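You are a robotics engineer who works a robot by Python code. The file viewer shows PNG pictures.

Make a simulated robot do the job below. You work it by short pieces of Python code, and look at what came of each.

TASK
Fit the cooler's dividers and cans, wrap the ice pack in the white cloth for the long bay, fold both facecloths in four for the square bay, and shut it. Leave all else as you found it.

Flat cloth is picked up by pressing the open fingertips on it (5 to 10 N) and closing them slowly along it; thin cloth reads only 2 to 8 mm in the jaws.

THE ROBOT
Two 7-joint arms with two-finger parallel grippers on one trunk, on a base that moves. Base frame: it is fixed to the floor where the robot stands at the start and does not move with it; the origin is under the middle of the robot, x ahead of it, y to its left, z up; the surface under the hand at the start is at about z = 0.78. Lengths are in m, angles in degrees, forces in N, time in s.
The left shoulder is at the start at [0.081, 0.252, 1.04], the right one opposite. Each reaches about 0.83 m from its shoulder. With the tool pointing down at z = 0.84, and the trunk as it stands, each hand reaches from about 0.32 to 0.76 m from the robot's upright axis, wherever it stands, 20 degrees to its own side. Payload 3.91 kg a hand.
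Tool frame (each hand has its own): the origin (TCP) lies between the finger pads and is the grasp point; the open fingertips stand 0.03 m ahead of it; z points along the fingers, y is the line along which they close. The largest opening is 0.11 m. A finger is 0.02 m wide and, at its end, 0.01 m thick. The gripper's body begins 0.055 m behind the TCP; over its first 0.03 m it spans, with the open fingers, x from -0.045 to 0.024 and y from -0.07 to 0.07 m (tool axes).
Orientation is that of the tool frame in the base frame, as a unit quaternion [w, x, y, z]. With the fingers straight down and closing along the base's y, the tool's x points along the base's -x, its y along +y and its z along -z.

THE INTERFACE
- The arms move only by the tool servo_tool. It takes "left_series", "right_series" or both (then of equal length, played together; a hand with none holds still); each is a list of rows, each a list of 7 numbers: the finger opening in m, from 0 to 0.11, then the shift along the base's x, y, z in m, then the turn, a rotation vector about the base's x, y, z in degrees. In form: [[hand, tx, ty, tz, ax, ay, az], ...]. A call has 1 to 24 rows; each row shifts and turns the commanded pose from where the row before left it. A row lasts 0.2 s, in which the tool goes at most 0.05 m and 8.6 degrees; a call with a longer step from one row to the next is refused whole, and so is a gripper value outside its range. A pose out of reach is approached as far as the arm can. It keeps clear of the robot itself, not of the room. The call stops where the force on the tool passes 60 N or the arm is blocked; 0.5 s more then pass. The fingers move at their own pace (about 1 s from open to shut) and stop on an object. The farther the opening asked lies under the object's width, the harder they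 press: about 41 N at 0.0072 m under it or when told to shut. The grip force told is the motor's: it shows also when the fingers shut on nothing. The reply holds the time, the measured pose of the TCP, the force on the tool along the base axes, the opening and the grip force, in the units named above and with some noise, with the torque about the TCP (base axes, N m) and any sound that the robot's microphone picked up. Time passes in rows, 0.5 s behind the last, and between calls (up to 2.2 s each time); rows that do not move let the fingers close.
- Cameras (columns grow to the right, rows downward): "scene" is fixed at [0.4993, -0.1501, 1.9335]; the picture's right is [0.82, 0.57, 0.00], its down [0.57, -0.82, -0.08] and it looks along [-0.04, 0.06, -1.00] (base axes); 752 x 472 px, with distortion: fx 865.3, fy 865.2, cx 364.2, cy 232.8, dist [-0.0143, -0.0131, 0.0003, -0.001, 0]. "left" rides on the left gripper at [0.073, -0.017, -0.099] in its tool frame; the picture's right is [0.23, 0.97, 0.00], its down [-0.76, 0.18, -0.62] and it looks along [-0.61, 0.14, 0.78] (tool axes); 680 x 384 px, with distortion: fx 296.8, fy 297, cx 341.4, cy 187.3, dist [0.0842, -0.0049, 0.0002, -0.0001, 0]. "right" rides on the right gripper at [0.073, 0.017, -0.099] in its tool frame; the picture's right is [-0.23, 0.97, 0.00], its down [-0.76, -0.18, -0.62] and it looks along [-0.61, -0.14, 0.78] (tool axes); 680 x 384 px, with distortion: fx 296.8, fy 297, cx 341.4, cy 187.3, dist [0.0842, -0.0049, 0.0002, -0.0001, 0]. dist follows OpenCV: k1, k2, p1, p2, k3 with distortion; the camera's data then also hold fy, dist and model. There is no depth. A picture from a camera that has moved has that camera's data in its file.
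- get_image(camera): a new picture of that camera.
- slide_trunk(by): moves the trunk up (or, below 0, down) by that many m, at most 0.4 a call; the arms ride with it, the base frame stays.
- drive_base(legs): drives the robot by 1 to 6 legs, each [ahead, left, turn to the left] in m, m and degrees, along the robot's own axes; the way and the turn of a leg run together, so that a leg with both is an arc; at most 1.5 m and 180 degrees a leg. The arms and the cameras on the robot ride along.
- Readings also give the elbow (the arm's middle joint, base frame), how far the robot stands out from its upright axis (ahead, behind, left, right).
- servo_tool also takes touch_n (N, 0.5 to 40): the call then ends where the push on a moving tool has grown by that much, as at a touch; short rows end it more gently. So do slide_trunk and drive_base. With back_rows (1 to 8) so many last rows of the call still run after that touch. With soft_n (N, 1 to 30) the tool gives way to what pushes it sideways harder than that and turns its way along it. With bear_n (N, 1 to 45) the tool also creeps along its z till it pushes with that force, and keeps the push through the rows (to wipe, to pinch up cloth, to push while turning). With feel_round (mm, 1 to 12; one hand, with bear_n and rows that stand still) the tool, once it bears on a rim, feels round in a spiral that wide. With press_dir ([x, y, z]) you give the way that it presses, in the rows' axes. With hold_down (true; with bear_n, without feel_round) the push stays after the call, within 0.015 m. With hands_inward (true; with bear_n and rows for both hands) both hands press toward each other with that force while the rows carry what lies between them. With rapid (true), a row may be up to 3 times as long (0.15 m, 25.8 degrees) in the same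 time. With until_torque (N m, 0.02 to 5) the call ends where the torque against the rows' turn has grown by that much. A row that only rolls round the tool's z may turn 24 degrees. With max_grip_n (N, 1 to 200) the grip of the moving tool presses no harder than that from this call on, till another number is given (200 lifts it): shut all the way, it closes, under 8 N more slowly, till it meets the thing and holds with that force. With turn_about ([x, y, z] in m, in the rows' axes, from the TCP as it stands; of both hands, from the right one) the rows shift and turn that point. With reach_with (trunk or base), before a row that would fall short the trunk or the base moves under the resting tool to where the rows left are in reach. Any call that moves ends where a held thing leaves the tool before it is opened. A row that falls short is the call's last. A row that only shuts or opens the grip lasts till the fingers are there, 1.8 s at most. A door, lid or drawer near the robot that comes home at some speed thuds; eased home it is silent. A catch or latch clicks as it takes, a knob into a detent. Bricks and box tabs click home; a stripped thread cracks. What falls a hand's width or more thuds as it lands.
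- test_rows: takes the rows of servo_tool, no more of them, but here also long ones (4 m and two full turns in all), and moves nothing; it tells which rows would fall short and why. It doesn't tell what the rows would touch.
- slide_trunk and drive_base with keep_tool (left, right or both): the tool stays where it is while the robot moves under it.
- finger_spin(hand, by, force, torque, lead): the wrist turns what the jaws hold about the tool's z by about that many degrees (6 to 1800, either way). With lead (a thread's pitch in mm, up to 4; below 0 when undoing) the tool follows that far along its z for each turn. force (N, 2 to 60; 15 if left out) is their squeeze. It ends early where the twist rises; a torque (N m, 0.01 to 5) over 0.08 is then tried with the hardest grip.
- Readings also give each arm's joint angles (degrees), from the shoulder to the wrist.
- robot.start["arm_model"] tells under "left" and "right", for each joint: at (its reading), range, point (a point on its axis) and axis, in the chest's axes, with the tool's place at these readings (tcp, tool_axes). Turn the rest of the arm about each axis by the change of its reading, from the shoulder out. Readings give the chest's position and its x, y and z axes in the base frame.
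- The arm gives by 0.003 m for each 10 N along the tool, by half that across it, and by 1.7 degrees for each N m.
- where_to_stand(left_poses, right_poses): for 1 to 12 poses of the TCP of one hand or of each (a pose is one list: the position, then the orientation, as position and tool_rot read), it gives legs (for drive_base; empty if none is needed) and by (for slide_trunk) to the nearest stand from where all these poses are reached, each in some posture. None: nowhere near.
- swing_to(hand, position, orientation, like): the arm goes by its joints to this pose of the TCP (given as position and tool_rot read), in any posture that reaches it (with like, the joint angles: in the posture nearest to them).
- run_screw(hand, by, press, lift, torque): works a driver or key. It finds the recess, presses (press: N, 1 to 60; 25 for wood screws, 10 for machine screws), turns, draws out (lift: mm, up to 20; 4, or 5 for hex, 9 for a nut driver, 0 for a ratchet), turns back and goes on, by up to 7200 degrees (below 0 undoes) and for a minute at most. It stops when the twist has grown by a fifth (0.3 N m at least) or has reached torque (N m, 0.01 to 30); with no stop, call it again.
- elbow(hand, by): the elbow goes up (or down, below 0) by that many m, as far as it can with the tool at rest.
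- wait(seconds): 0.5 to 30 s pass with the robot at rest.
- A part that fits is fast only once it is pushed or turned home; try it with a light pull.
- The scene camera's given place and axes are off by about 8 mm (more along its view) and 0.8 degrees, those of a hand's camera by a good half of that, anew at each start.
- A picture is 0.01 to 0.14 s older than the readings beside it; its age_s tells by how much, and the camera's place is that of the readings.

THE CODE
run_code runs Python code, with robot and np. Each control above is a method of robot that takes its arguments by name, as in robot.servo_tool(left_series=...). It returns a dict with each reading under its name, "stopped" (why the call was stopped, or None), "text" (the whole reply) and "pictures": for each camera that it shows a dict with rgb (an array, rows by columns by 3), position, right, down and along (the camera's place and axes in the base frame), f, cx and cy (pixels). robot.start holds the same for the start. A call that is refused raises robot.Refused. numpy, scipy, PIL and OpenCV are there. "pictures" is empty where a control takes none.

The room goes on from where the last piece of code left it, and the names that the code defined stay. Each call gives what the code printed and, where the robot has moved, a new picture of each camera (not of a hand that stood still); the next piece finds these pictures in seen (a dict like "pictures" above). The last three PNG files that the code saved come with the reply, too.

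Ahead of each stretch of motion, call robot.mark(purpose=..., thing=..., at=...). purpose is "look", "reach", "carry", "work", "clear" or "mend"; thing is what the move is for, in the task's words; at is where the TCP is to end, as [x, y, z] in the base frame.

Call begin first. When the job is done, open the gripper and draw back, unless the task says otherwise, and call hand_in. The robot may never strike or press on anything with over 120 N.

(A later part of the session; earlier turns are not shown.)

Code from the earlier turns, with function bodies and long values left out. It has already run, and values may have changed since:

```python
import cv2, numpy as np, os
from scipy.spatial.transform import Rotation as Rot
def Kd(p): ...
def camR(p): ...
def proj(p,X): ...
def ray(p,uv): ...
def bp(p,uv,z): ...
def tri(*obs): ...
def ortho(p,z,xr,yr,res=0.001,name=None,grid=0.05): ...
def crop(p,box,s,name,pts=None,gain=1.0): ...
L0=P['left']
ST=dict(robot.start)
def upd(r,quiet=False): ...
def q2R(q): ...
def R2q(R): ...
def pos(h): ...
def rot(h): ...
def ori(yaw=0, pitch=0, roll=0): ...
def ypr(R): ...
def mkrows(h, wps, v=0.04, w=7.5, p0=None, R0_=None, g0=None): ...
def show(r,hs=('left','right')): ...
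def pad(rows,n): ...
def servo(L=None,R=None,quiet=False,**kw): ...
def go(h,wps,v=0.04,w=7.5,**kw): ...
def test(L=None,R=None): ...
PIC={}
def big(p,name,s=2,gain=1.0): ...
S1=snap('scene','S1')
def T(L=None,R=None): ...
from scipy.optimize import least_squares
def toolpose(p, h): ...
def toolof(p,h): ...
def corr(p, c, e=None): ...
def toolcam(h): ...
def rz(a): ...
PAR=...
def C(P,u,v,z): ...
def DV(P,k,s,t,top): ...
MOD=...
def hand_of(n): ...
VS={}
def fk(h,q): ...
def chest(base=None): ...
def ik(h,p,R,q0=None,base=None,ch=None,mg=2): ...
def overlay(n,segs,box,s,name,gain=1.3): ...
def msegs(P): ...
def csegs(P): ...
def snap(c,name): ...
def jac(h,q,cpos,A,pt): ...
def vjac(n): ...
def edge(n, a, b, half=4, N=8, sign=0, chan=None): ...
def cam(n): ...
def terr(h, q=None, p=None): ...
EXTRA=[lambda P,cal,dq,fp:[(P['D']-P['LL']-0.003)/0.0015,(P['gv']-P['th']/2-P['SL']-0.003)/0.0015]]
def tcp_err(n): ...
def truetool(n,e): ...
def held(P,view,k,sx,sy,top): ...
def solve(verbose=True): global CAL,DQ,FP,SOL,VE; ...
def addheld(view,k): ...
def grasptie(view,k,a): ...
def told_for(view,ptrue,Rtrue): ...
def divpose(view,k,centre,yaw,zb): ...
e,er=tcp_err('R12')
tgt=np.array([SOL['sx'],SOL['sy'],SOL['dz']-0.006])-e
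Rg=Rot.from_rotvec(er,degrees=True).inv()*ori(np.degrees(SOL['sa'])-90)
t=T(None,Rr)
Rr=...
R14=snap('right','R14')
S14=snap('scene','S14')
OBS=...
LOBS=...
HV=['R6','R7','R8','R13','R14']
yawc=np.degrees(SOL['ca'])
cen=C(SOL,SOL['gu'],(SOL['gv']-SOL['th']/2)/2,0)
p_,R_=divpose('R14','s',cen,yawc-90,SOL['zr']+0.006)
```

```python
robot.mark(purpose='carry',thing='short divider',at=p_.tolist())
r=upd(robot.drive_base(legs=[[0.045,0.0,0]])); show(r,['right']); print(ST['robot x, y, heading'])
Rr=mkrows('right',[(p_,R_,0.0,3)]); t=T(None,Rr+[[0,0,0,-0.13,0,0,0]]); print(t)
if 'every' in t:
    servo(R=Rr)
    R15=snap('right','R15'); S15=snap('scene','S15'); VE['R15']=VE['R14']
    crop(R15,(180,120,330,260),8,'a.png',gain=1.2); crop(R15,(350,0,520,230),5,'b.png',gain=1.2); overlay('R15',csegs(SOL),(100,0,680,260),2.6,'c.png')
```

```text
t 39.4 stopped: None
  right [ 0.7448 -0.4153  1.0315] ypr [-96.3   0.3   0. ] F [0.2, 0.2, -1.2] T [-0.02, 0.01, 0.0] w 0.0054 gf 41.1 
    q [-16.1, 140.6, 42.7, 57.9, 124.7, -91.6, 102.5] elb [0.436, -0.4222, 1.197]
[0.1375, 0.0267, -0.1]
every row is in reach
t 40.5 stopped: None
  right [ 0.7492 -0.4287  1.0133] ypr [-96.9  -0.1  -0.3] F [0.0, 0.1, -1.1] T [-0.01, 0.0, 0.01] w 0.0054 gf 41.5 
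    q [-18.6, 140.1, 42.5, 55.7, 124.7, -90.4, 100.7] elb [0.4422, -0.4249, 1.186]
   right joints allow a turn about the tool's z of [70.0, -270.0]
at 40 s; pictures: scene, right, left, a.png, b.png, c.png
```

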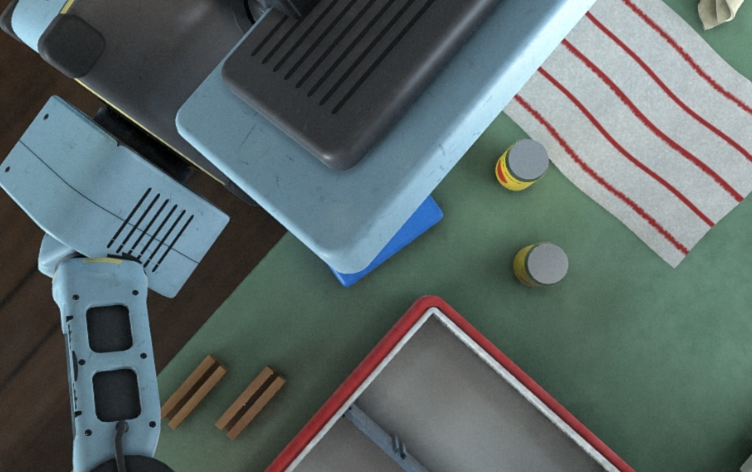

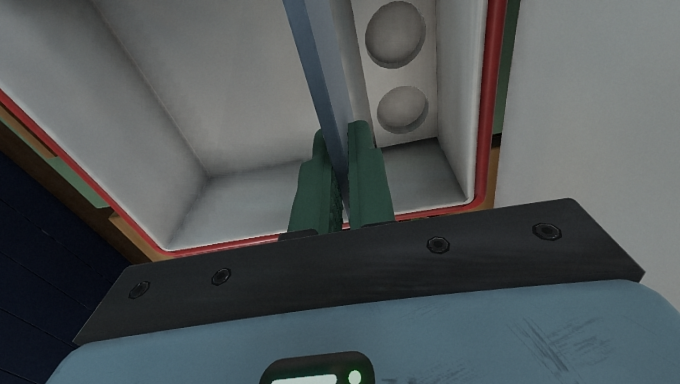

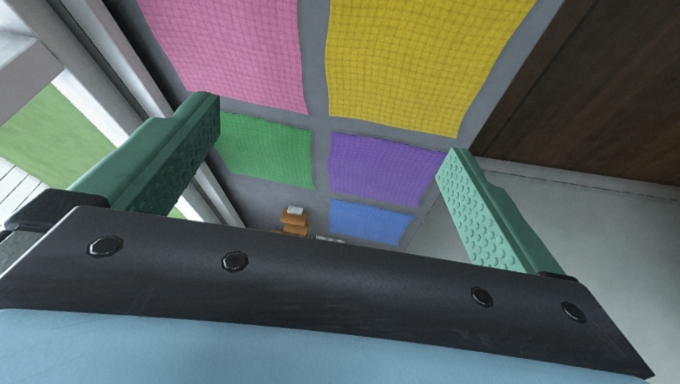

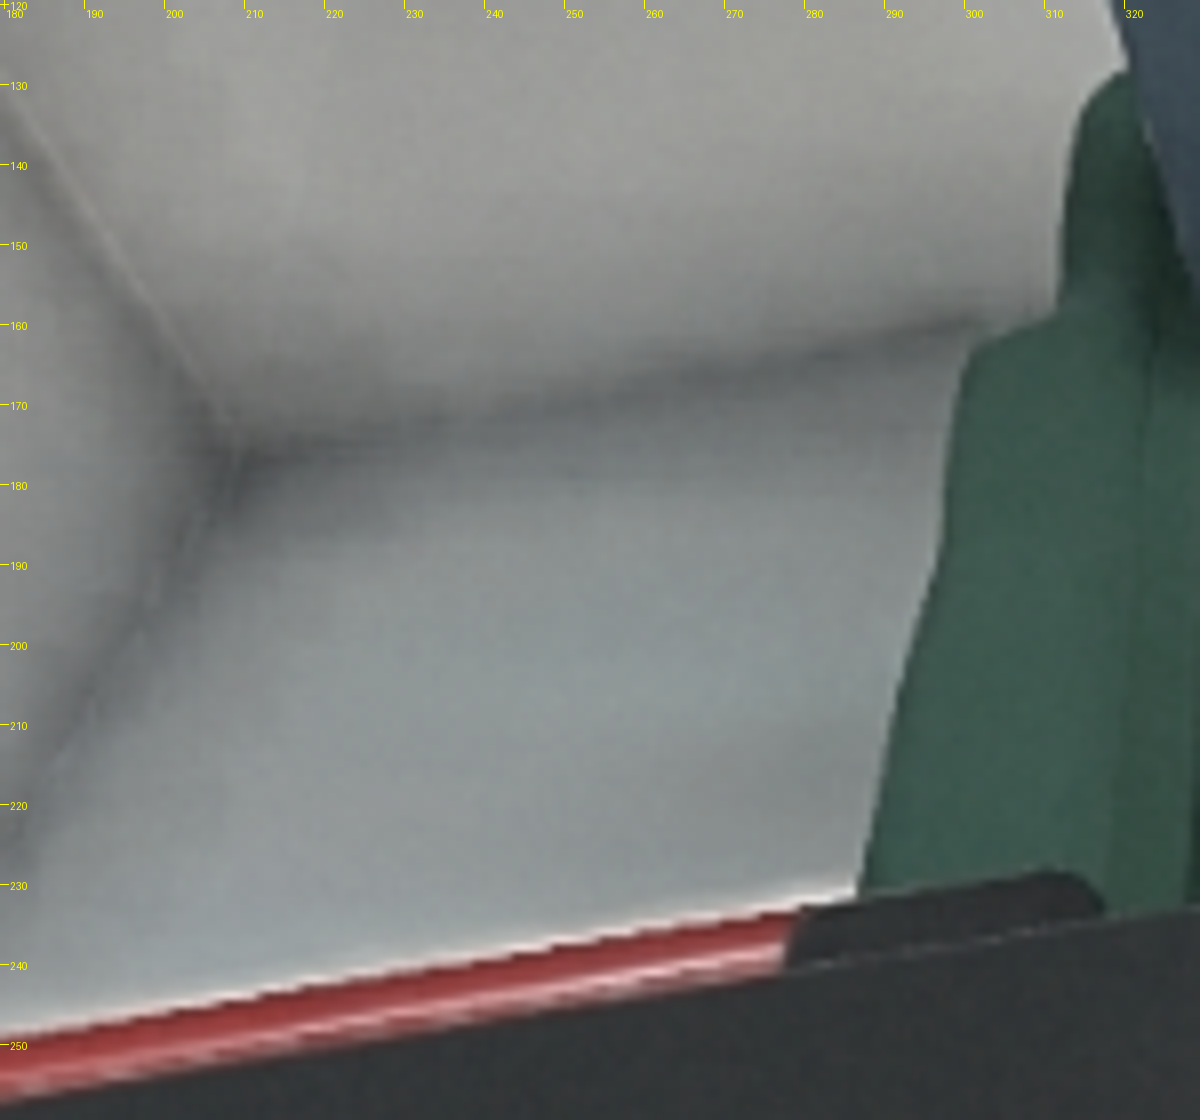

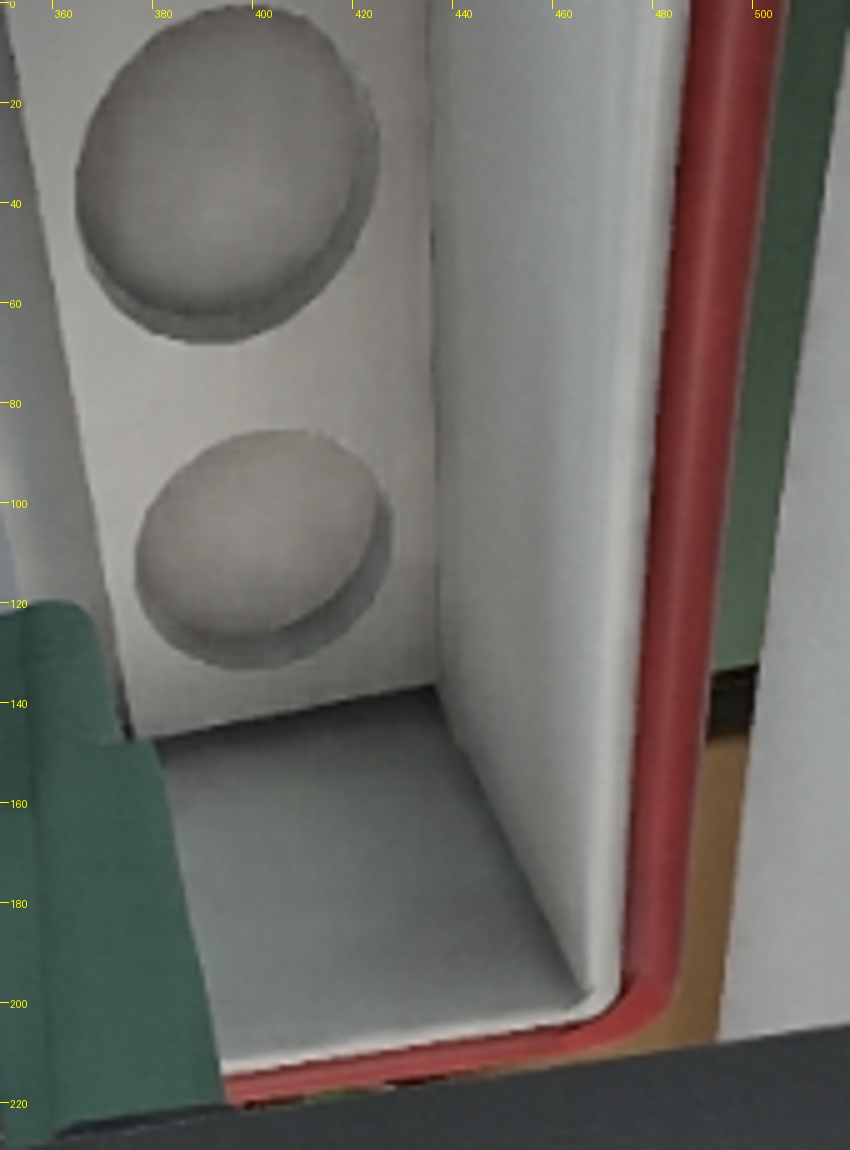

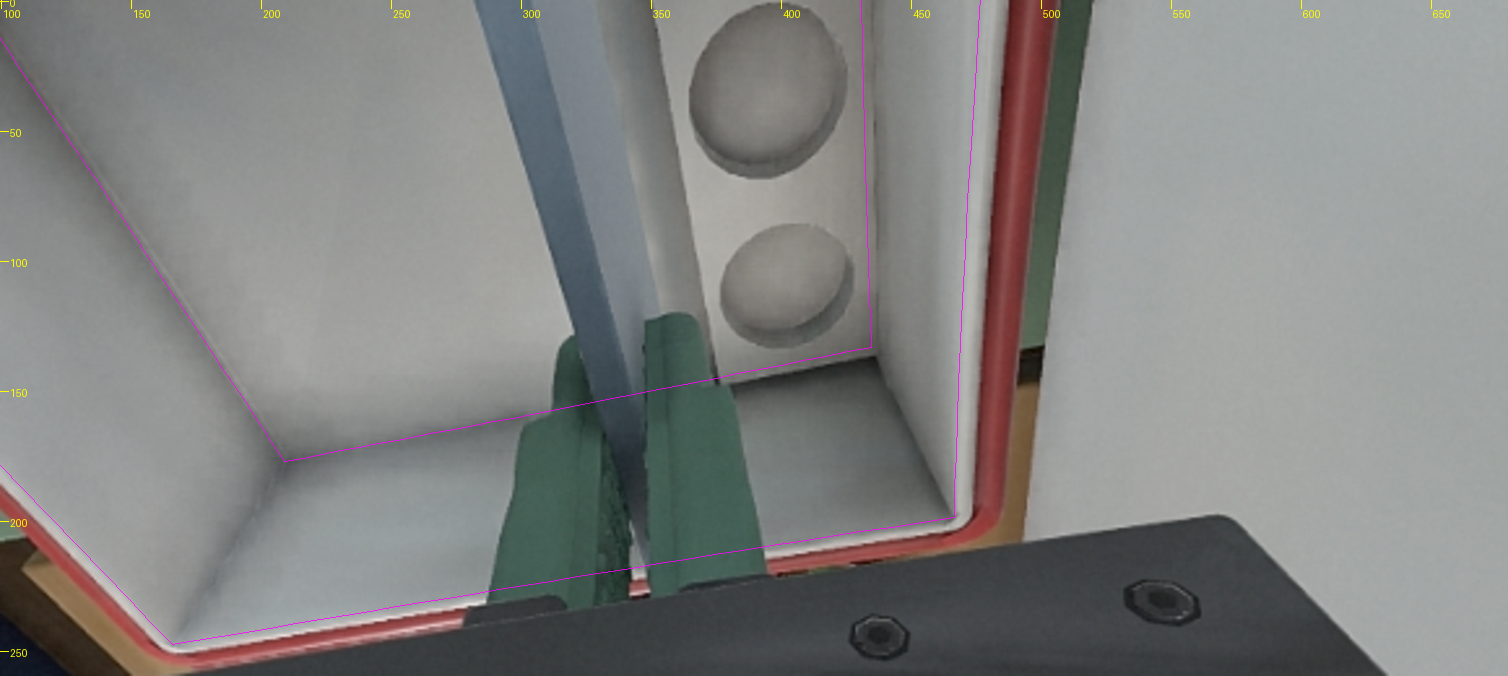

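```python
OBS+=[('R15','hFR',436.5,136.5),('R15','h0',402.2,109.8,1.2),('R15','h1',394.8,35.5,1.5),('R15','FR',467.5,198,1.5),('R15','NR',166,247,1.5)]
LOBS+=[('R15','hNR','hNL',edge('R15',(353,10),(371,112),3,4,1),1.0),('R15','hNR','hFR',edge('R15',(388,146),(430,137.5),3,3,0),1.0)]
VS['R15']=0.002
solve(False); print(np.round(VE['R15'][:3]*1000,1),np.round(np.degrees(VE['R15'][3:]),2))
yawc=np.degrees(SOL['ca'])
cen=C(SOL,SOL['gu'],(SOL['gv']-SOL['th']/2)/2+0.0005,0)
p_,R_=divpose('R15','s',cen,yawc-90,SOL['zr']+0.005); t15,Rt15=toolof(R15,'right'); print(p_,ypr(R_),t15,ypr(Rt15))
Rr=mkrows('right',[(p_,R_,0.0,1)],p0=(t15+pos('right'))/2)
robot.mark(purpose='work',thing='short divider',at=(p_-[0,0,0.126]).tolist())
z0=p_[2]
r=servo(R=Rr+[[0,0,0,-0.0133,0,0,0]]*10,touch_n=6); print('sank',z0-pos('right')[2])
R16=snap('right','R16')
```

```text
[0.5 1.4 3.4] [-0.13 -0.17  0.03]
[ 0.74953456 -0.42853163  1.01156171] [-96.8  -0.1  -0.2] [ 0.74815845 -0.42821133  1.01315148] [-96.8   0.   -0.4]
t 46.6 stopped: stopped in row 11 (right hand): the force on the tool changed by as much as was asked; the commanded pose now lies on the row's line, as far along as the tool got
  right [ 0.7505 -0.4289  0.8862] ypr [-96.8  -0.1  -0.2] F [0.6, -0.1, 0.8] T [0.0, -0.09, 0.05] w 0.0054 gf 40.9 
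    q [-27.6, 136.2, 40.4, 64.6, 121.8, -75.1, 104.3] elb [0.4504, -0.4431, 1.141]
   right joints allow a turn about the tool's z of [70.0, -280.0]
   stopped in row 11 (right hand) the force on the tool changed by as much as was asked; the commanded pose now lies on the row's line, as far along as the tool got
sank 0.12536171230628723
at 47 s; pictures: scene, right
```

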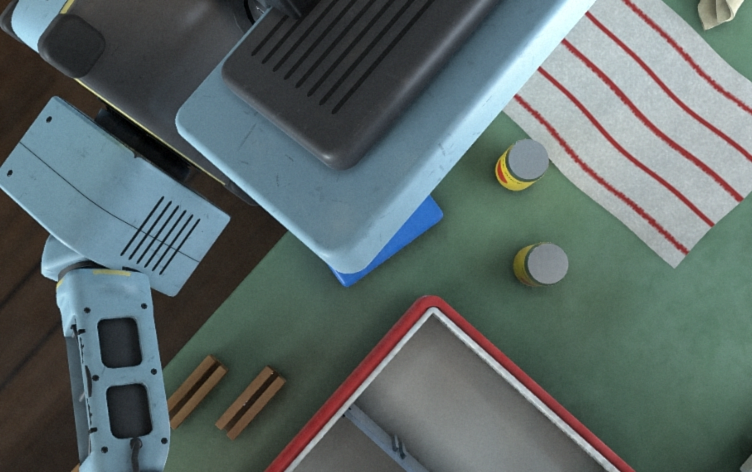

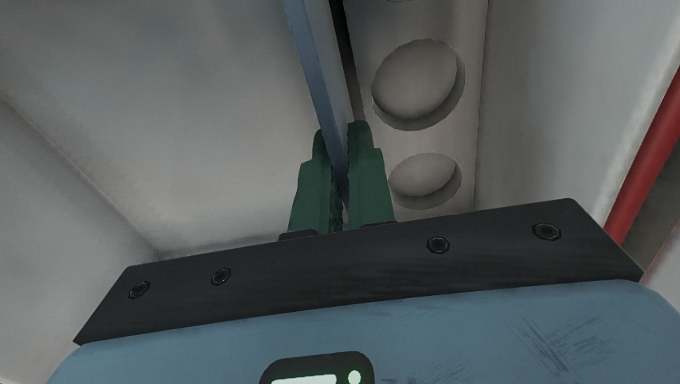

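```python
r=servo(R=[[0,0,0,-0.0015,0,0,0]]*2+[[0,0,0,0,0,0,0]])
Pl=pos('right')
robot.mark(purpose='clear',thing='short divider',at=[0.66,-0.41,1.0])
Rr=mkrows('right',[(Pl+[0,0,0.005],None,0.03,2),(Pl+[0,0,0.075],None,0.035),((0.64,-0.40,1.01),ori(-62,6),0.06)])
t=T(None,Rr); print(t)
if 'every' in t:
    servo(R=Rr)
    R17=snap('right','R17'); big(R17,'a.png')
crop(S1,(420,75,585,300),4.5,'b.png')
crop(L0,(160,0,440,250),4,'c.png')
```

```text
t 47.3 stopped: None
  right [ 0.7505 -0.4289  0.8862] ypr [-96.8  -0.1  -0.2] F [-0.2, -0.6, 6.3] T [-0.03, -0.01, 0.07] w 0.0054 gf 40.3 
    q [-27.7, 136.3, 40.4, 64.5, 121.9, -75.1, 104.3] elb [0.4504, -0.4431, 1.141]
   right joints allow a turn about the tool's z of [70.0, -280.0]
every row is in reach
t 49.5 stopped: None
  right [ 0.6382 -0.3995  1.0072] ypr [-62.    6.4   0.7] F [0.1, 0.0, 0.1] T [0.0, 0.03, 0.0] w 0.0597 gf 0.1 
    q [1.3, 122.7, 39.0, 97.8, 110.8, -87.5, 89.0] elb [0.3399, -0.4971, 1.1908]
   right joints allow a turn about the tool's z of [100.0, -260.0]
at 50 s; pictures: scene, right, a.png, b.png, c.png
```

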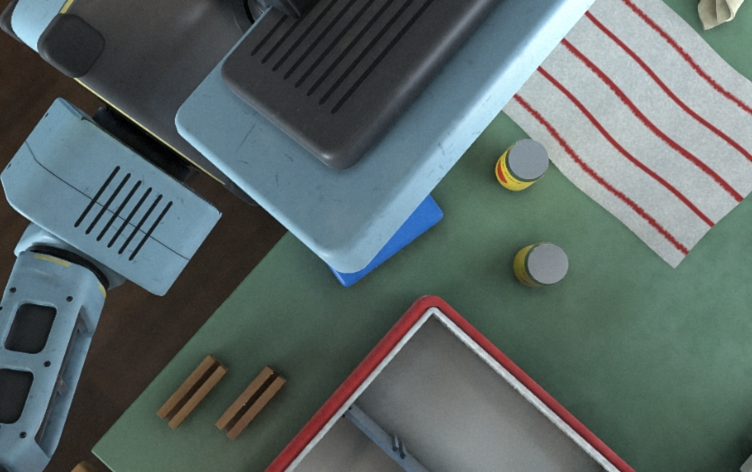

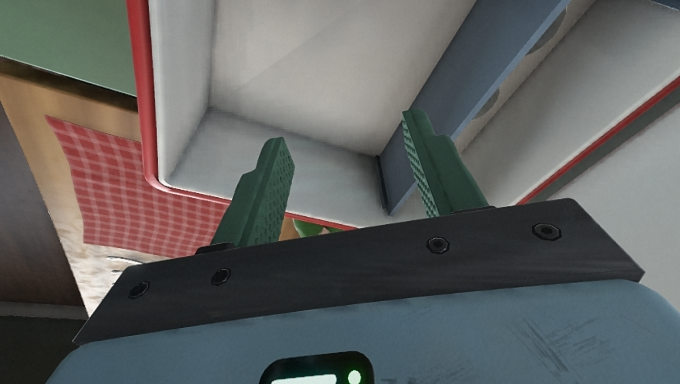

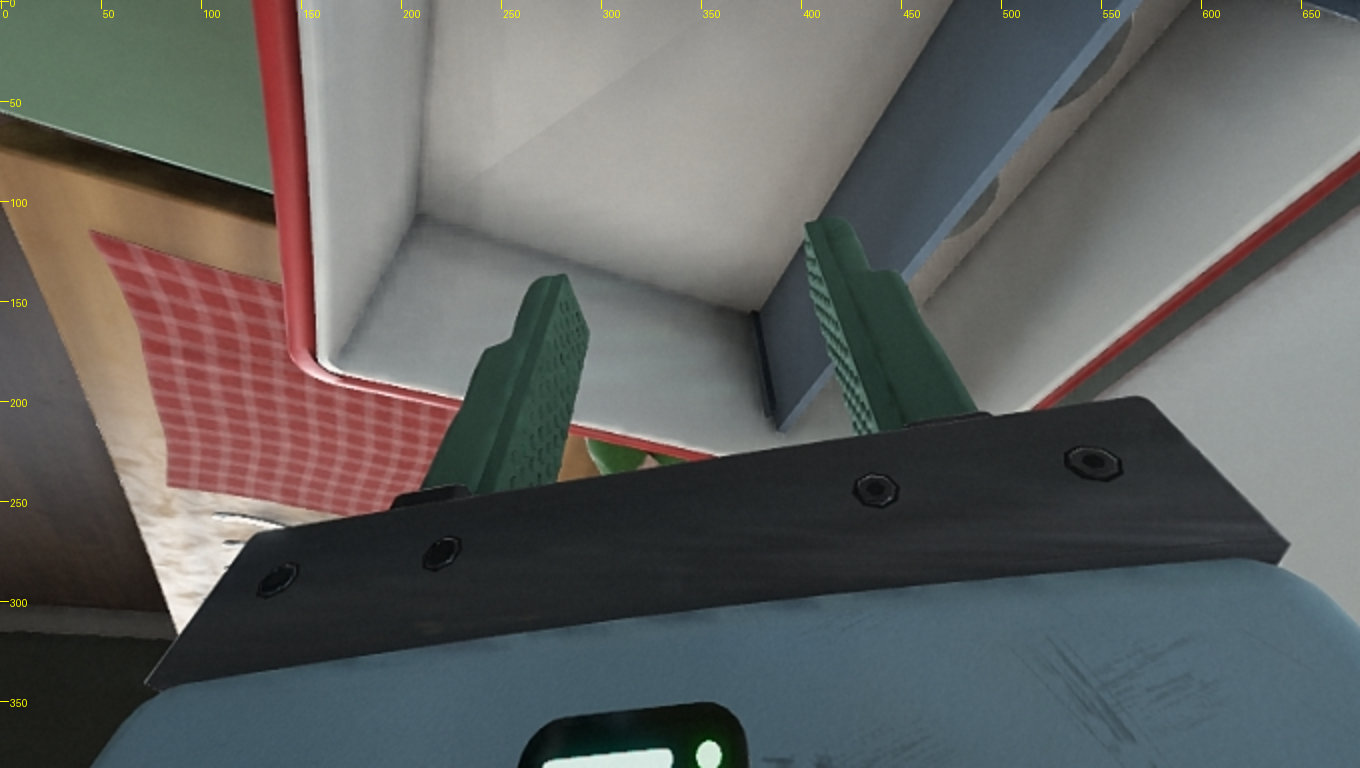

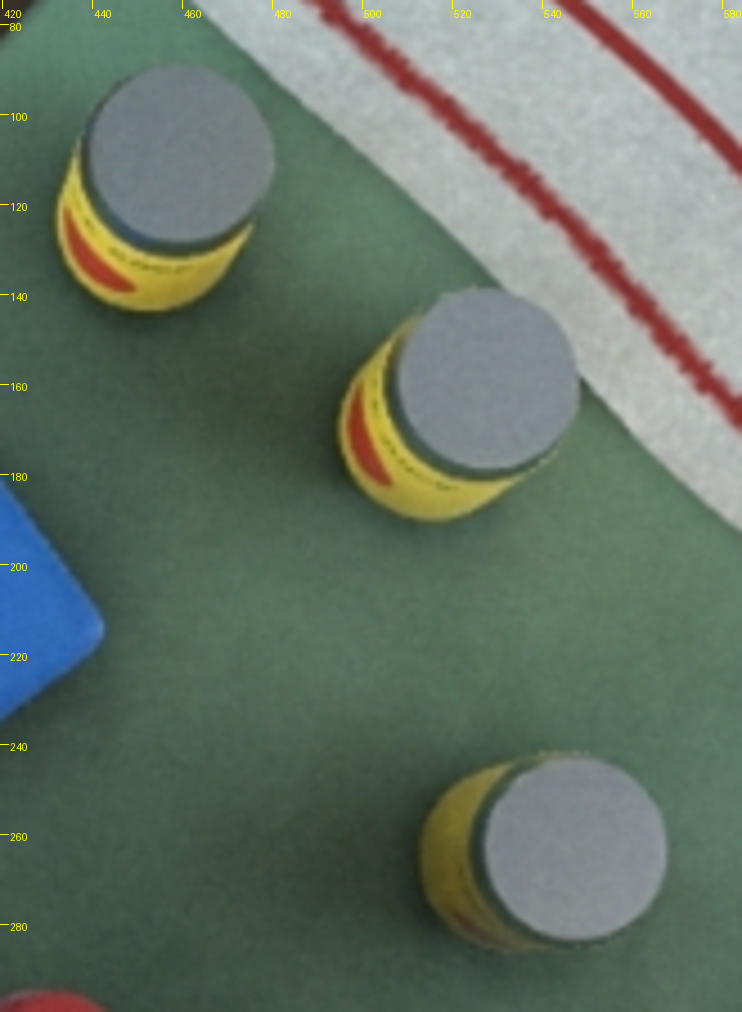

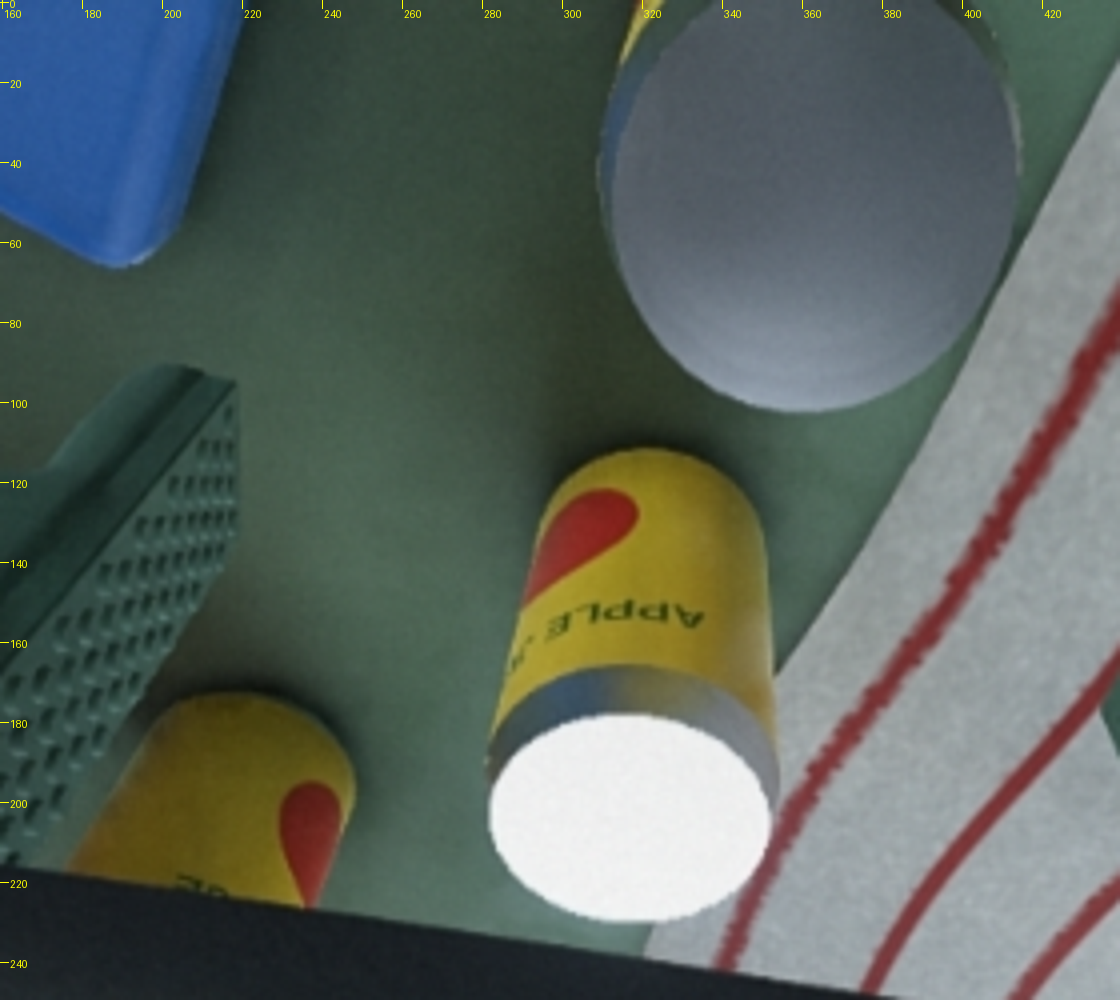

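```python
def cp(box,s,pts): return np.array(pts,float)/s-0.5+np.array(box[:2])
def circ(c,uv,z):
    X=bp(c,uv,z)[:,:2]
    s=least_squares(lambda a:np.linalg.norm(X-a[:2],axis=1)-a[2],np.r_[X.mean(0),0.025],loss='soft_l1',f_scale=0.0005); return s.x,np.abs(s.fun).mean()
def ring(n,cen,z,r,half=4,N=24,sign=0,chan=None,a0=0,a1=360):
    c=cam(n); out=[]
    for a in np.radians(np.linspace(a0,a1,N,endpoint=False)):
        p0=proj(c,[[cen[0]+r*np.cos(a-.05),cen[1]+r*np.sin(a-.05),z],[cen[0]+r*np.cos(a+.05),cen[1]+r*np.sin(a+.05),z]])
        m=p0.mean(0); d=p0[1]-p0[0]; d/=np.linalg.norm(d)
        if not(4<m[0]<PIC[n]['rgb'].shape[1]-4 and 4<m[1]<PIC[n]['rgb'].shape[0]-4): continue
        out.append(edge(n,m-d*.01,m+d*.01,half,1,sign,chan)[0])
    return np.array(out)
m=(L0['rgb'].min(2)>215).astype(np.uint8); m[:170]=0; m[:,360:]=0; m[:,:270]=0
cs,_=cv2.findContours(m,cv2.RETR_EXTERNAL,cv2.CHAIN_APPROX_NONE); ct=max(cs,key=len)[:,0,:].astype(float); ct=ct+0.5*(ct-ct.mean(0))/np.linalg.norm(ct-ct.mean(0),axis=1,keepdims=True)
c1=cp((160,0),4,[(612,200),(810,412),(1015,190),(690,365),(940,365),(640,92),(985,60)])
PAR.update(zc=(0.88,0.02),rt=(0.0245,0.003),c1x=(0.455,.1),c1y=(0.1,.1),c2x=(0.56,.1),c2y=(0.1,.1),c3x=(0.65,.1),c3y=(0.01,.1))
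for i in(1,2,3): MOD[f'can{i}']=(lambda P,i=i:np.array([P[f'c{i}x'],P[f'c{i}y'],P['zc']]))
OBS+=[('S1','can1',459.8,108.4),('S1','can2',528.1,158.5),('S1','can3',547.4,263.1)]
HV.append('L0'); JL0=vjac('L0')
def circcon(n,name,uv,rk,sg=0.0006):
    J=None if n[0]=='S' else vjac(n); h=hand_of(n)
    def f(P,cal,dq,fp):
        c=corr(PIC[n],cal[h],None if J is None else P['_ve'][n]+J@dq[h]); X=MOD[name](P)
        return (np.linalg.norm(bp(c,uv,X[2])[:,:2]-X[:2],axis=1)-P[rk])/sg
    return f
EXTRA+=[circcon('L0','can2',ct[::len(ct)//8],'rt'),circcon('L0','can1',c1,'rt'),circcon('S1','can3',cp((420,75),4.5,[(484,848),(667,848),(575,757),(575,940)]),'rt',0.0007)]
solve(False); print({k:round(SOL[k],4) for k in('zc','rt','c1x','c1y','c2x','c2y','c3x','c3y','zt','zf')}); print(np.round(CAL['left'][:3]*1000,1),np.round(np.degrees(CAL['left'][3:]),2),np.round(VE['L0'][:3]*1000,1),np.round(CAL['scene'][:3]*1000,1))
for n,k in(('R15',0),('R15',1),('R14',0),('R8',0),('R1',2),('R11',0),('R9',1)):
    X=MOD[f'h{k}'](SOL); uv=ring(n,X,X[2],0.028,3); a,er=circ(cam(n),uv,X[2]); print(n,k,np.round((a[:2]-X[:2])*1000,1),round(a[2],4),round(er*1000,2))
c,A=chest(); qa=np.array(ST['right_joint angles'])
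for i in(1,2,3):
    pc=MOD[f'can{i}'](SOL); q=ik('right',pc+[-.02,-.02,0.07],ori(35,18),q0=[126,5,-90,110,75,-85,70]); print(i,q)
    if i==1: qb=q[0]
for s in np.linspace(0,1,9):
    t_,M,pts=fk('right',qa+(qb-qa)*s); print(np.round(A@t_+c,3),np.round(A@M[:,2],2),np.round(A@pts[3]+c,3))
```

```text
{'zc': np.float64(0.8827), 'rt': np.float64(0.024), 'c1x': np.float64(0.4551), 'c1y': np.float64(0.093), 'c2x': np.float64(0.5573), 'c2y': np.float64(0.0902), 'c3x': np.float64(0.6469), 'c3y': np.float64(0.0004), 'zt': np.float64(0.7836), 'zf': np.float64(0.7959)}
[1.9 1.5 3. ] [-0.03  0.11 -0.24] [0.8 1.4 0.1] [-4.2  1.7 21.8]
R15 0 [ 0.2 -0.9] 0.0276 0.12
R15 1 [ 0.4 -0.7] 0.0277 0.21
R14 0 [-0.1 -1.2] 0.0276 0.09
R8 0 [ 0.4 -0.9] 0.0275 0.13
R1 2 [ 0.6 -0.4] 0.0271 0.43
R11 0 [ 0.6 -0.4] 0.0274 0.18
R9 1 [ 0.9 -0.4] 0.0275 0.1
1 (array([134.9,   5. , -78.2, 129. ,  88.8, -92.7,  89.8]), 0.0, 0.0, array([ 0.542, -0.227,  1.111]))
2 (array([132.3,  11.6, -80.7, 115.9,  85.7, -89.9,  69.7]), 0.0, 0.0, array([ 0.543, -0.265,  1.094]))
3 (array([130.2,  27.1, -80.9, 110.8,  86.2, -87.4,  49.2]), 0.0, 0.0, array([ 0.523, -0.352,  1.079]))
[ 0.638 -0.399  1.008] [ 0.06 -0.09 -0.99] [ 0.34  -0.497  1.192]
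[ 0.591 -0.465  0.984] [ 0.1   0.02 -0.99] [ 0.273 -0.54   1.142]
[ 0.568 -0.463  0.933] [ 0.13  0.2  -0.97] [ 0.245 -0.559  1.064]
[ 0.579 -0.399  0.892] [ 0.14  0.4  -0.91] [ 0.265 -0.553  0.983]
[ 0.6   -0.291  0.886] [ 0.1   0.54 -0.84] [ 0.327 -0.521  0.927]
[ 0.601 -0.164  0.916] [ 0.02  0.59 -0.81] [ 0.411 -0.468  0.914]
[ 0.563 -0.047  0.955] [-0.02  0.53 -0.85] [ 0.489 -0.396  0.949]
[0.497 0.036 0.972] [ 0.05  0.38 -0.92] [ 0.538 -0.314  1.022]
[0.435 0.073 0.953] [ 0.25  0.18 -0.95] [ 0.542 -0.227  1.11 ]
at 50 s; pictures: none, as the robot has not moved
```

```python
def simswing(qa,qb,h='right',pr=False):
    c,A=chest(); out=[]
    for s in np.linspace(0,1,11):
        t_,M,pts=fk(h,qa+(qb-qa)*s); out.append(np.r_[A@t_+c,A@pts[3]+c,A@pts[5]+c])
    out=np.array(out)
    if pr: print(np.round(out,3))
    return out
qnow=np.array(ST['right_joint angles'])
for pa,oa in[(None,None),((0.52,-0.38,1.03),ori(-30,12)),((0.47,-0.36,1.04),ori(-25,15))]:
    qa=qnow if pa is None else ik('right',pa,oa,q0=qnow)[0]
    for pb,ob in[((0.44,0.04,1.02),ori(35,18)),((0.46,-0.12,1.05),ori(15,18)),((0.47,-0.25,1.05),ori(0,18))]:
        qb=ik('right',pb,ob,q0=[140,20,-85,125,95,-95,80]); o=simswing(qa,qb[0])
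        print(pa,qa.tolist(),pb,qb[0].tolist(),qb[1],'minz',o[:,2].min().round(3),'at',o[o[:,2].argmin(),:2].round(2),'elbow',o[o[:,5].argmin(),3:6].round(2))
```

```text
None [1.3, 122.7, 39.0, 97.8, 110.8, -87.5, 89.0] (0.44, 0.04, 1.02) [145.4, 12.9, -73.0, 128.3, 102.2, -91.1, 83.8] 0.0 minz 0.941 at [ 0.59 -0.38] elbow [ 0.39 -0.5   0.95]
None [1.3, 122.7, 39.0, 97.8, 110.8, -87.5, 89.0] (0.46, -0.12, 1.05) [149.9, 43.1, -69.7, 138.6, 113.8, -97.5, 84.9] 0.0 minz 0.99 at [ 0.55 -0.4 ] elbow [ 0.31 -0.54  1.01]
None [1.3, 122.7, 39.0, 97.8, 110.8, -87.5, 89.0] (0.47, -0.25, 1.05) [150.9, 68.9, -71.1, 140.3, 113.9, -104.5, 75.0] 0.0 minz 1.008 at [ 0.64 -0.4 ] elbow [ 0.27 -0.56  1.05]
(0.52, -0.38, 1.03) [25.6, 104.0, 35.6, 125.0, 106.0, -99.6, 71.4] (0.44, 0.04, 1.02) [145.4, 12.9, -73.0, 128.3, 102.2, -91.1, 83.8] 0.0 minz 0.984 at [ 0.54 -0.33] elbow [ 0.38 -0.51  0.95]
(0.52, -0.38, 1.03) [25.6, 104.0, 35.6, 125.0, 106.0, -99.6, 71.4] (0.46, -0.12, 1.05) [149.9, 43.1, -69.7, 138.6, 113.8, -97.5, 84.9] 0.0 minz 1.007 at [ 0.51 -0.35] elbow [ 0.32 -0.54  1.  ]
(0.52, -0.38, 1.03) [25.6, 104.0, 35.6, 125.0, 106.0, -99.6, 71.4] (0.47, -0.25, 1.05) [150.9, 68.9, -71.1, 140.3, 113.9, -104.5, 75.0] 0.0 minz 1.017 at [ 0.49 -0.36] elbow [ 0.28 -0.56  1.04]
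(0.47, -0.36, 1.04) [38.3, 98.8, 33.3, 135.0, 109.5, -105.2, 73.8] (0.44, 0.04, 1.02) [145.4, 12.9, -73.0, 128.3, 102.2, -91.1, 83.8] 0.0 minz 1.006 at [ 0.51 -0.3 ] elbow [ 0.4  -0.5   0.96]
(0.47, -0.36, 1.04) [38.3, 98.8, 33.3, 135.0, 109.5, -105.2, 73.8] (0.46, -0.12, 1.05) [149.9, 43.1, -69.7, 138.6, 113.8, -97.5, 84.9] 0.0 minz 1.018 at [ 0.48 -0.32] elbow [ 0.33 -0.54  1.01]
(0.47, -0.36, 1.04) [38.3, 98.8, 33.3, 135.0, 109.5, -105.2, 73.8] (0.47, -0.25, 1.05) [150.9, 68.9, -71.1, 140.3, 113.9, -104.5, 75.0] 0.0 minz 1.025 at [ 0.47 -0.33] elbow [ 0.27 -0.56  1.04]
at 50 s; pictures: none, as the robot has not moved
```

```python
def cangrasp(i,yaw,view=None):
    R=ori(yaw,18); zt=R.apply([0,0,1]); ax=MOD[f'can{i}'](SOL).copy(); ax[2]=SOL['zc']-0.025
    return ax-0.013*zt,R
g,Rg=cangrasp(1,40); pre=g-Rg.apply([0,0,0.07])
robot.mark(purpose='reach',thing='can',at=pre.tolist())
r=upd(robot.swing_to(hand='right',position=[0.46,-0.12,1.05],orientation=R2q(ori(15,18)),like=[149.9,43.1,-69.7,138.6,113.8,-97.5,84.9])); show(r,['right'])
Rr=mkrows('right',[(pre+[0.005,-0.04,0.04],ori(35,18),0.085),(pre+[0,0.002,-0.002],Rg,0.085,2)]); t=T(None,Rr); print(t)
if 'every' in t and not r['stopped']:
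    servo(R=Rr); R18=snap('right','R18')
    X=MOD['can1'](SOL); aa=np.radians(np.arange(0,360,20)); pts=proj(cam('R18'),np.c_[X[0]+0.024*np.cos(aa),X[1]+0.024*np.sin(aa),np.full(len(aa),X[2])])
    crop(R18,(200,0,500,240),4,'a.png',pts=pts)
```

```text
Traceback (most recent call last):
  File "code40", line 7, in <module>
    r=upd(robot.swing_to(hand='right',position=[0.46,-0.12,1.05],orientation=R2q(ori(15,18)),like=[149.9,43.1,-69.7,138.6,113.8,-97.5,84.9])); show(r,['right'])
          ~~~~~~~~~~~~~~^^^^^^^^^^^^^^^^^^^^^^^^^^^^^^^^^^^^^^^^^^^^^^^^^^^^^^^^^^^^^^^^^^^^^^^^^^^^^^^^^^^^^^^^^^^^^^^^^^^^^^^^^^^^^^^^^^^^
Refused: it found no way there; nothing moved
at 50 s; pictures: scene
```

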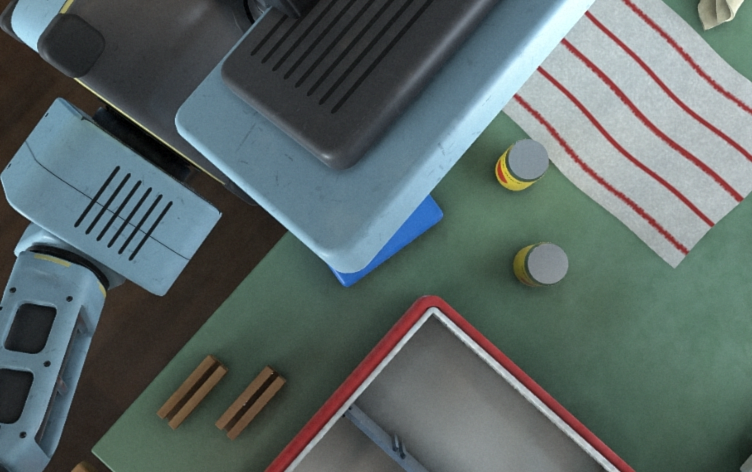

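```python
done=False
for pb,ob in[((0.53,-0.20,1.02),ori(10,15)),((0.52,-0.28,1.02),ori(0,15)),((0.50,-0.33,1.02),ori(-10,12))]:
    qb=ik('right',pb,ob,q0=[146,50,-80,125,100,-98,70]); o=simswing(qnow,qb[0]); print(pb,qb[0].tolist(),qb[1],'minz',o[:,2].min().round(3))
    if o[:,2].min()<0.965: continue
    try:
        r=upd(robot.swing_to(hand='right',position=list(pb),orientation=R2q(ob),like=qb[0].tolist())); show(r,['right']); done=True; break
    except robot.Refused as ex: print('refused',ex)
if done:
    Rr=mkrows('right',[(pre+[0.01,-0.05,0.04],ori(35,18),0.085),(pre+[0,0.002,-0.002],Rg,0.085,2)]); t=T(None,Rr); print(t)
    if 'every' in t and not r['stopped']:
        servo(R=Rr); R18=snap('right','R18')
        X=MOD['can1'](SOL); aa=np.radians(np.arange(0,360,20)); pts=proj(cam('R18'),np.c_[X[0]+0.024*np.cos(aa),X[1]+0.024*np.sin(aa),np.full(len(aa),X[2])])
        crop(R18,(200,0,500,240),4,'a.png',pts=pts)
```

```text
(0.53, -0.2, 1.02) [145.2, 58.1, -78.5, 132.6, 105.2, -97.6, 66.6] 0.0 minz 0.968
t 55.4 stopped: None
  right [ 0.5299 -0.2005  1.0203] ypr [10.2 15.2  0.1] F [0.1, 0.1, 0.0] T [-0.02, 0.01, -0.02] w 0.0597 gf 0.2 
    q [141.8, 57.8, -74.2, 132.6, 104.7, -99.6, 66.9] elb [0.4051, -0.4931, 1.1079]
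right hand would fall short: row 4, 5, 6, 7 (row 4: the arm would meet the robot's body; short by 0.007 m and 1.0 degrees; the last pose is in reach with the trunk moved by 0.05 m; with reach_with the robot looks for a place from which the rows are in reach)
at 55 s; pictures: scene, right
```

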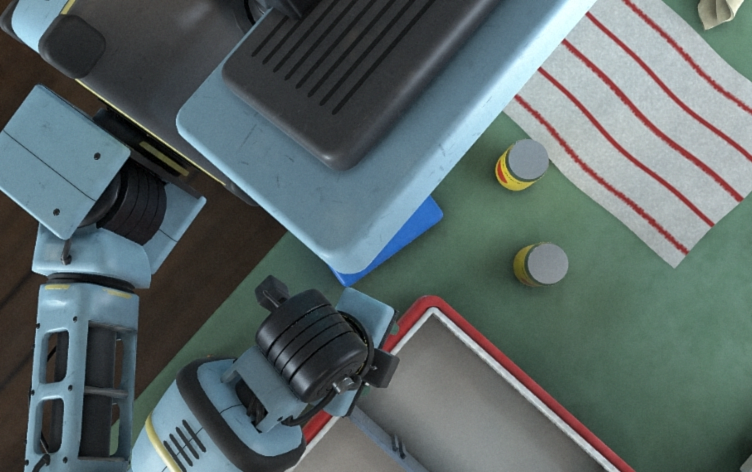

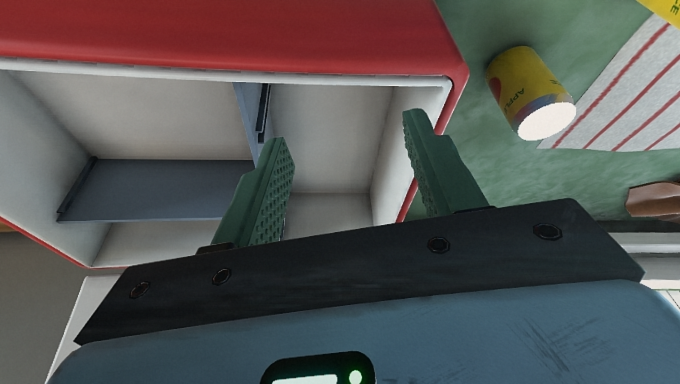

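```python
def cangrasp(i,yaw,tilt=18):
    R=ori(yaw,tilt); zt=R.apply([0,0,1]); ax=MOD[f'can{i}'](SOL).copy(); ax[2]=SOL['zc']-0.025
    return ax-0.013*zt,R
for i,yaw,tilt in[(3,20,18),(2,35,18),(2,50,15),(1,80,15),(1,80,8),(1,60,0),(1,90,0),(1,30,0)]:
    g,Rg=cangrasp(i,yaw,tilt); pre=g-Rg.apply([0,0,0.065])
    print(i,yaw,tilt,T(None,mkrows('right',[(pre+[0.02,-0.05,0.03],Rg,0.085),(pre,Rg,0.085),(g,Rg,0.085),(g+[0.03,-0.03,0.12],Rg,0.085)],v=0.045,w=8.3))[:170])
```

```text
3 20 18 every row is in reach
2 35 18 every row is in reach
2 50 15 every row is in reach
1 80 15 every row is in reach
1 80 8 every row is in reach
1 60 0 every row is in reach
1 90 0 every row is in reach
1 30 0 every row is in reach
at 55 s; pictures: scene
```

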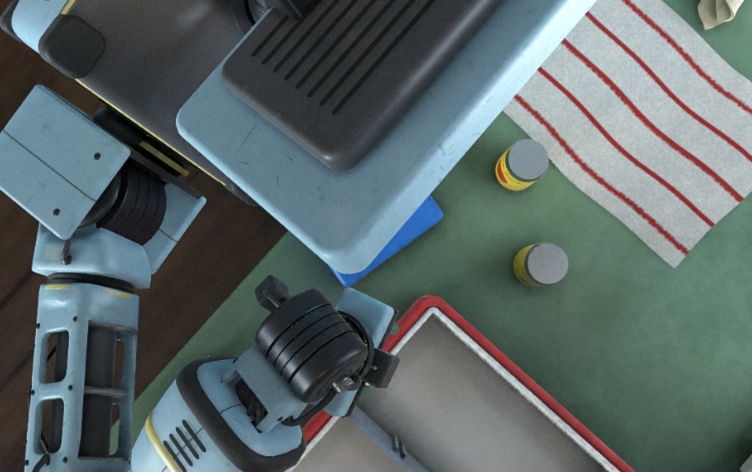

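```python
def cancheck(name,X,r=0.024,sign=0):
    snap('right',name); uv=ring(name,X,X[2],r,5,24,sign); uv=uv[uv[:,1]<215]
    a,er=circ(cam(name),uv,X[2]); print('lid fit',np.round(a,4),'off',np.round((a[:2]-X[:2])*1000,1),'err',round(er*1000,2))
    crop(PIC[name],(200,0,500,250),4,'a.png',pts=uv); return a
g,Rg=cangrasp(3,10); pre=g-Rg.apply([0,0,0.065])
robot.mark(purpose='reach',thing='can',at=g.tolist())
go('right',[(pre+[-0.01,-0.03,0.035],Rg,0.085),(pre,Rg,0.085,2)])
a=cancheck('R18',MOD['can3'](SOL))
```

```text
t 57.3 stopped: None
  right [ 0.6237 -0.0034  0.9316] ypr [ 9.8 17.9 -0.1] F [0.0, 0.0, 0.0] T [0.0, -0.01, 0.02] w 0.0846 gf 0.1 
    q [133.0, 21.2, -87.8, 110.0, 82.7, -89.1, 79.3] elb [0.5319, -0.3191, 1.0947]
   right joints allow a turn about the tool's z of [90.0, -250.0]
lid fit [0.646  0.0022 0.0235] off [-1.   1.8] err 0.03
at 57 s; pictures: scene, right, a.png
```

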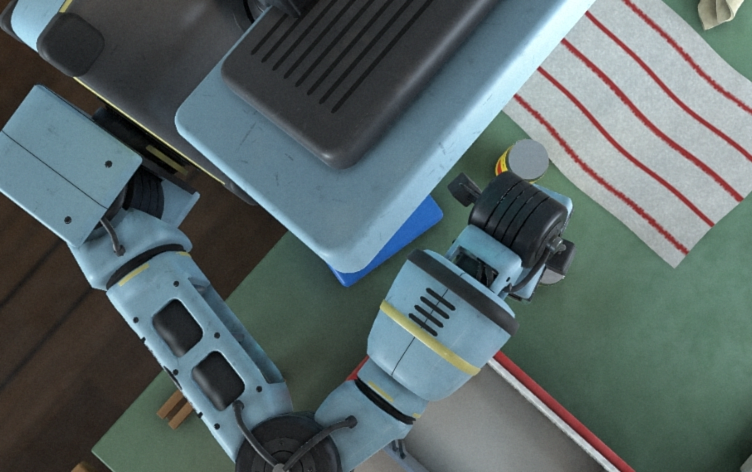

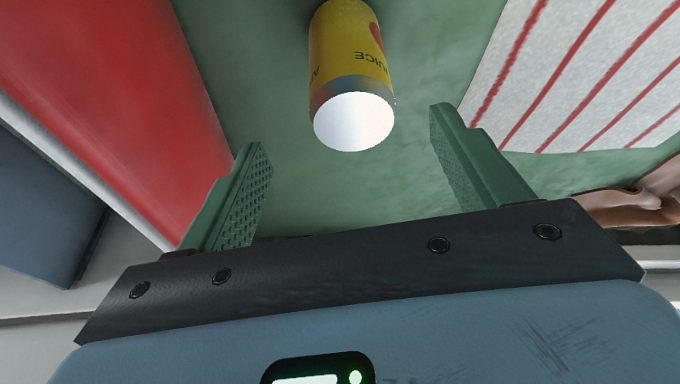

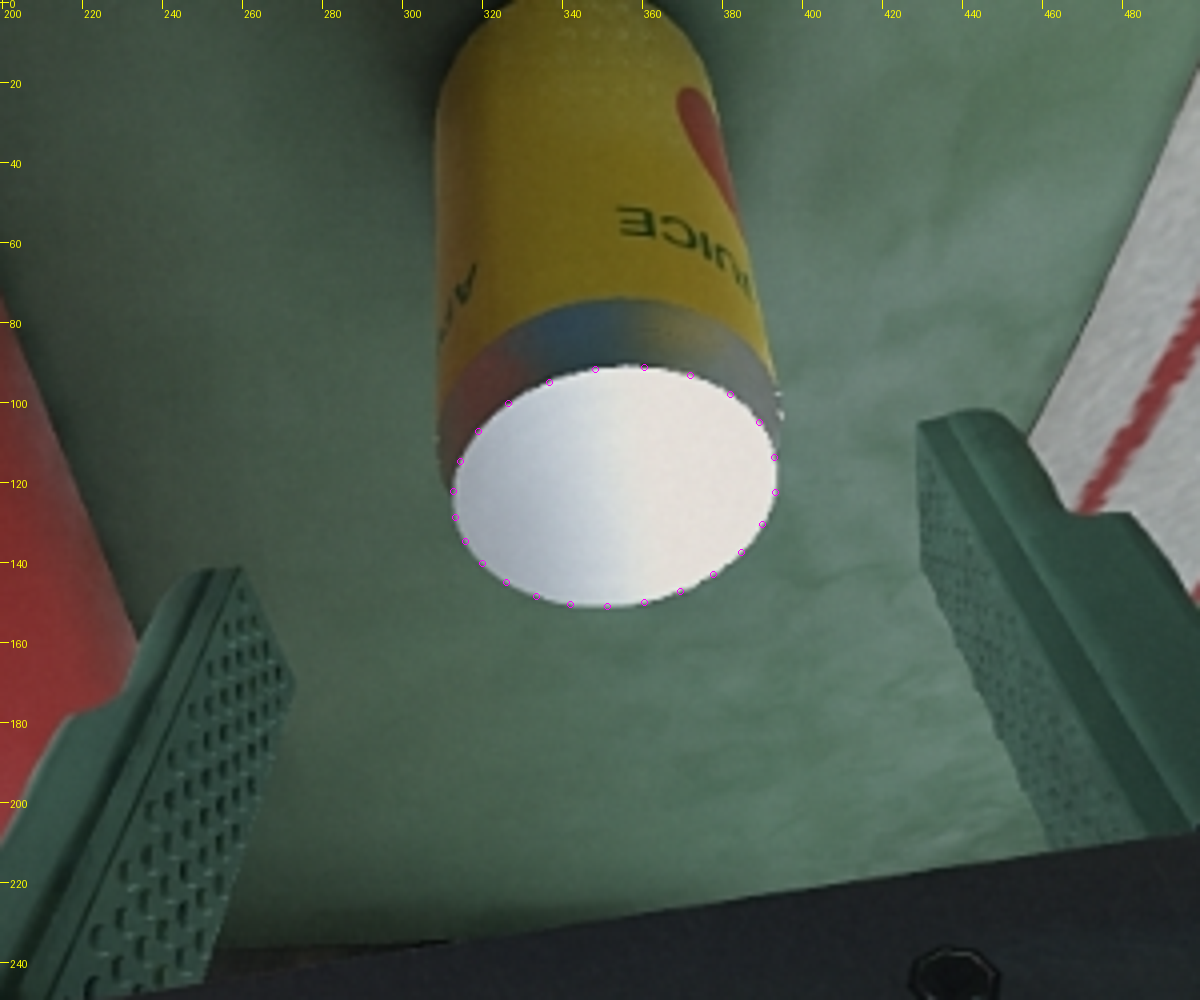

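```python
def grab_can(a,yaw,tilt,view,name):
    R=ori(yaw,tilt); zt=R.apply([0,0,1]); g=np.array([a[0],a[1],SOL['zc']-0.025])-0.013*zt
    p,Rr_=told_for(view,g,R)
    robot.mark(purpose='reach',thing='can',at=p.tolist())
    go('right',[(p-0.03*zt,Rr_,0.075,1),(p,Rr_,0.068,2)],quiet=True)
    servo(R=[[0.0,0,0,0,0,0,0]],max_grip_n=30)
    snap('right',name)
grab_can(a+[0.001,0,0],10,18,'R18','R19')
X=np.array([a[0],a[1],SOL['zc']]); uv=ring('R19',X,X[2],0.0235,8,24); crop(PIC['R19'],(200,0,500,250),4,'a.png',pts=uv)
```

```text
t 59.7 stopped: None
  right [0.6397 0.0036 0.8678] ypr [10.5 17.7  0.2] F [0.1, 0.0, 0.1] T [0.0, 0.01, 0.01] w 0.0522 gf 24.9 
    q [126.4, 20.1, -91.8, 107.4, 75.1, -84.3, 77.8] elb [0.538, -0.3128, 1.0561]
   left_mean force [0.55, 0.29, 0.03]
   right_mean force [0.03, 0.0, 0.14]
   right joints allow a turn about the tool's z of [110.0, -250.0]
at 60 s; pictures: scene, right, a.png
```

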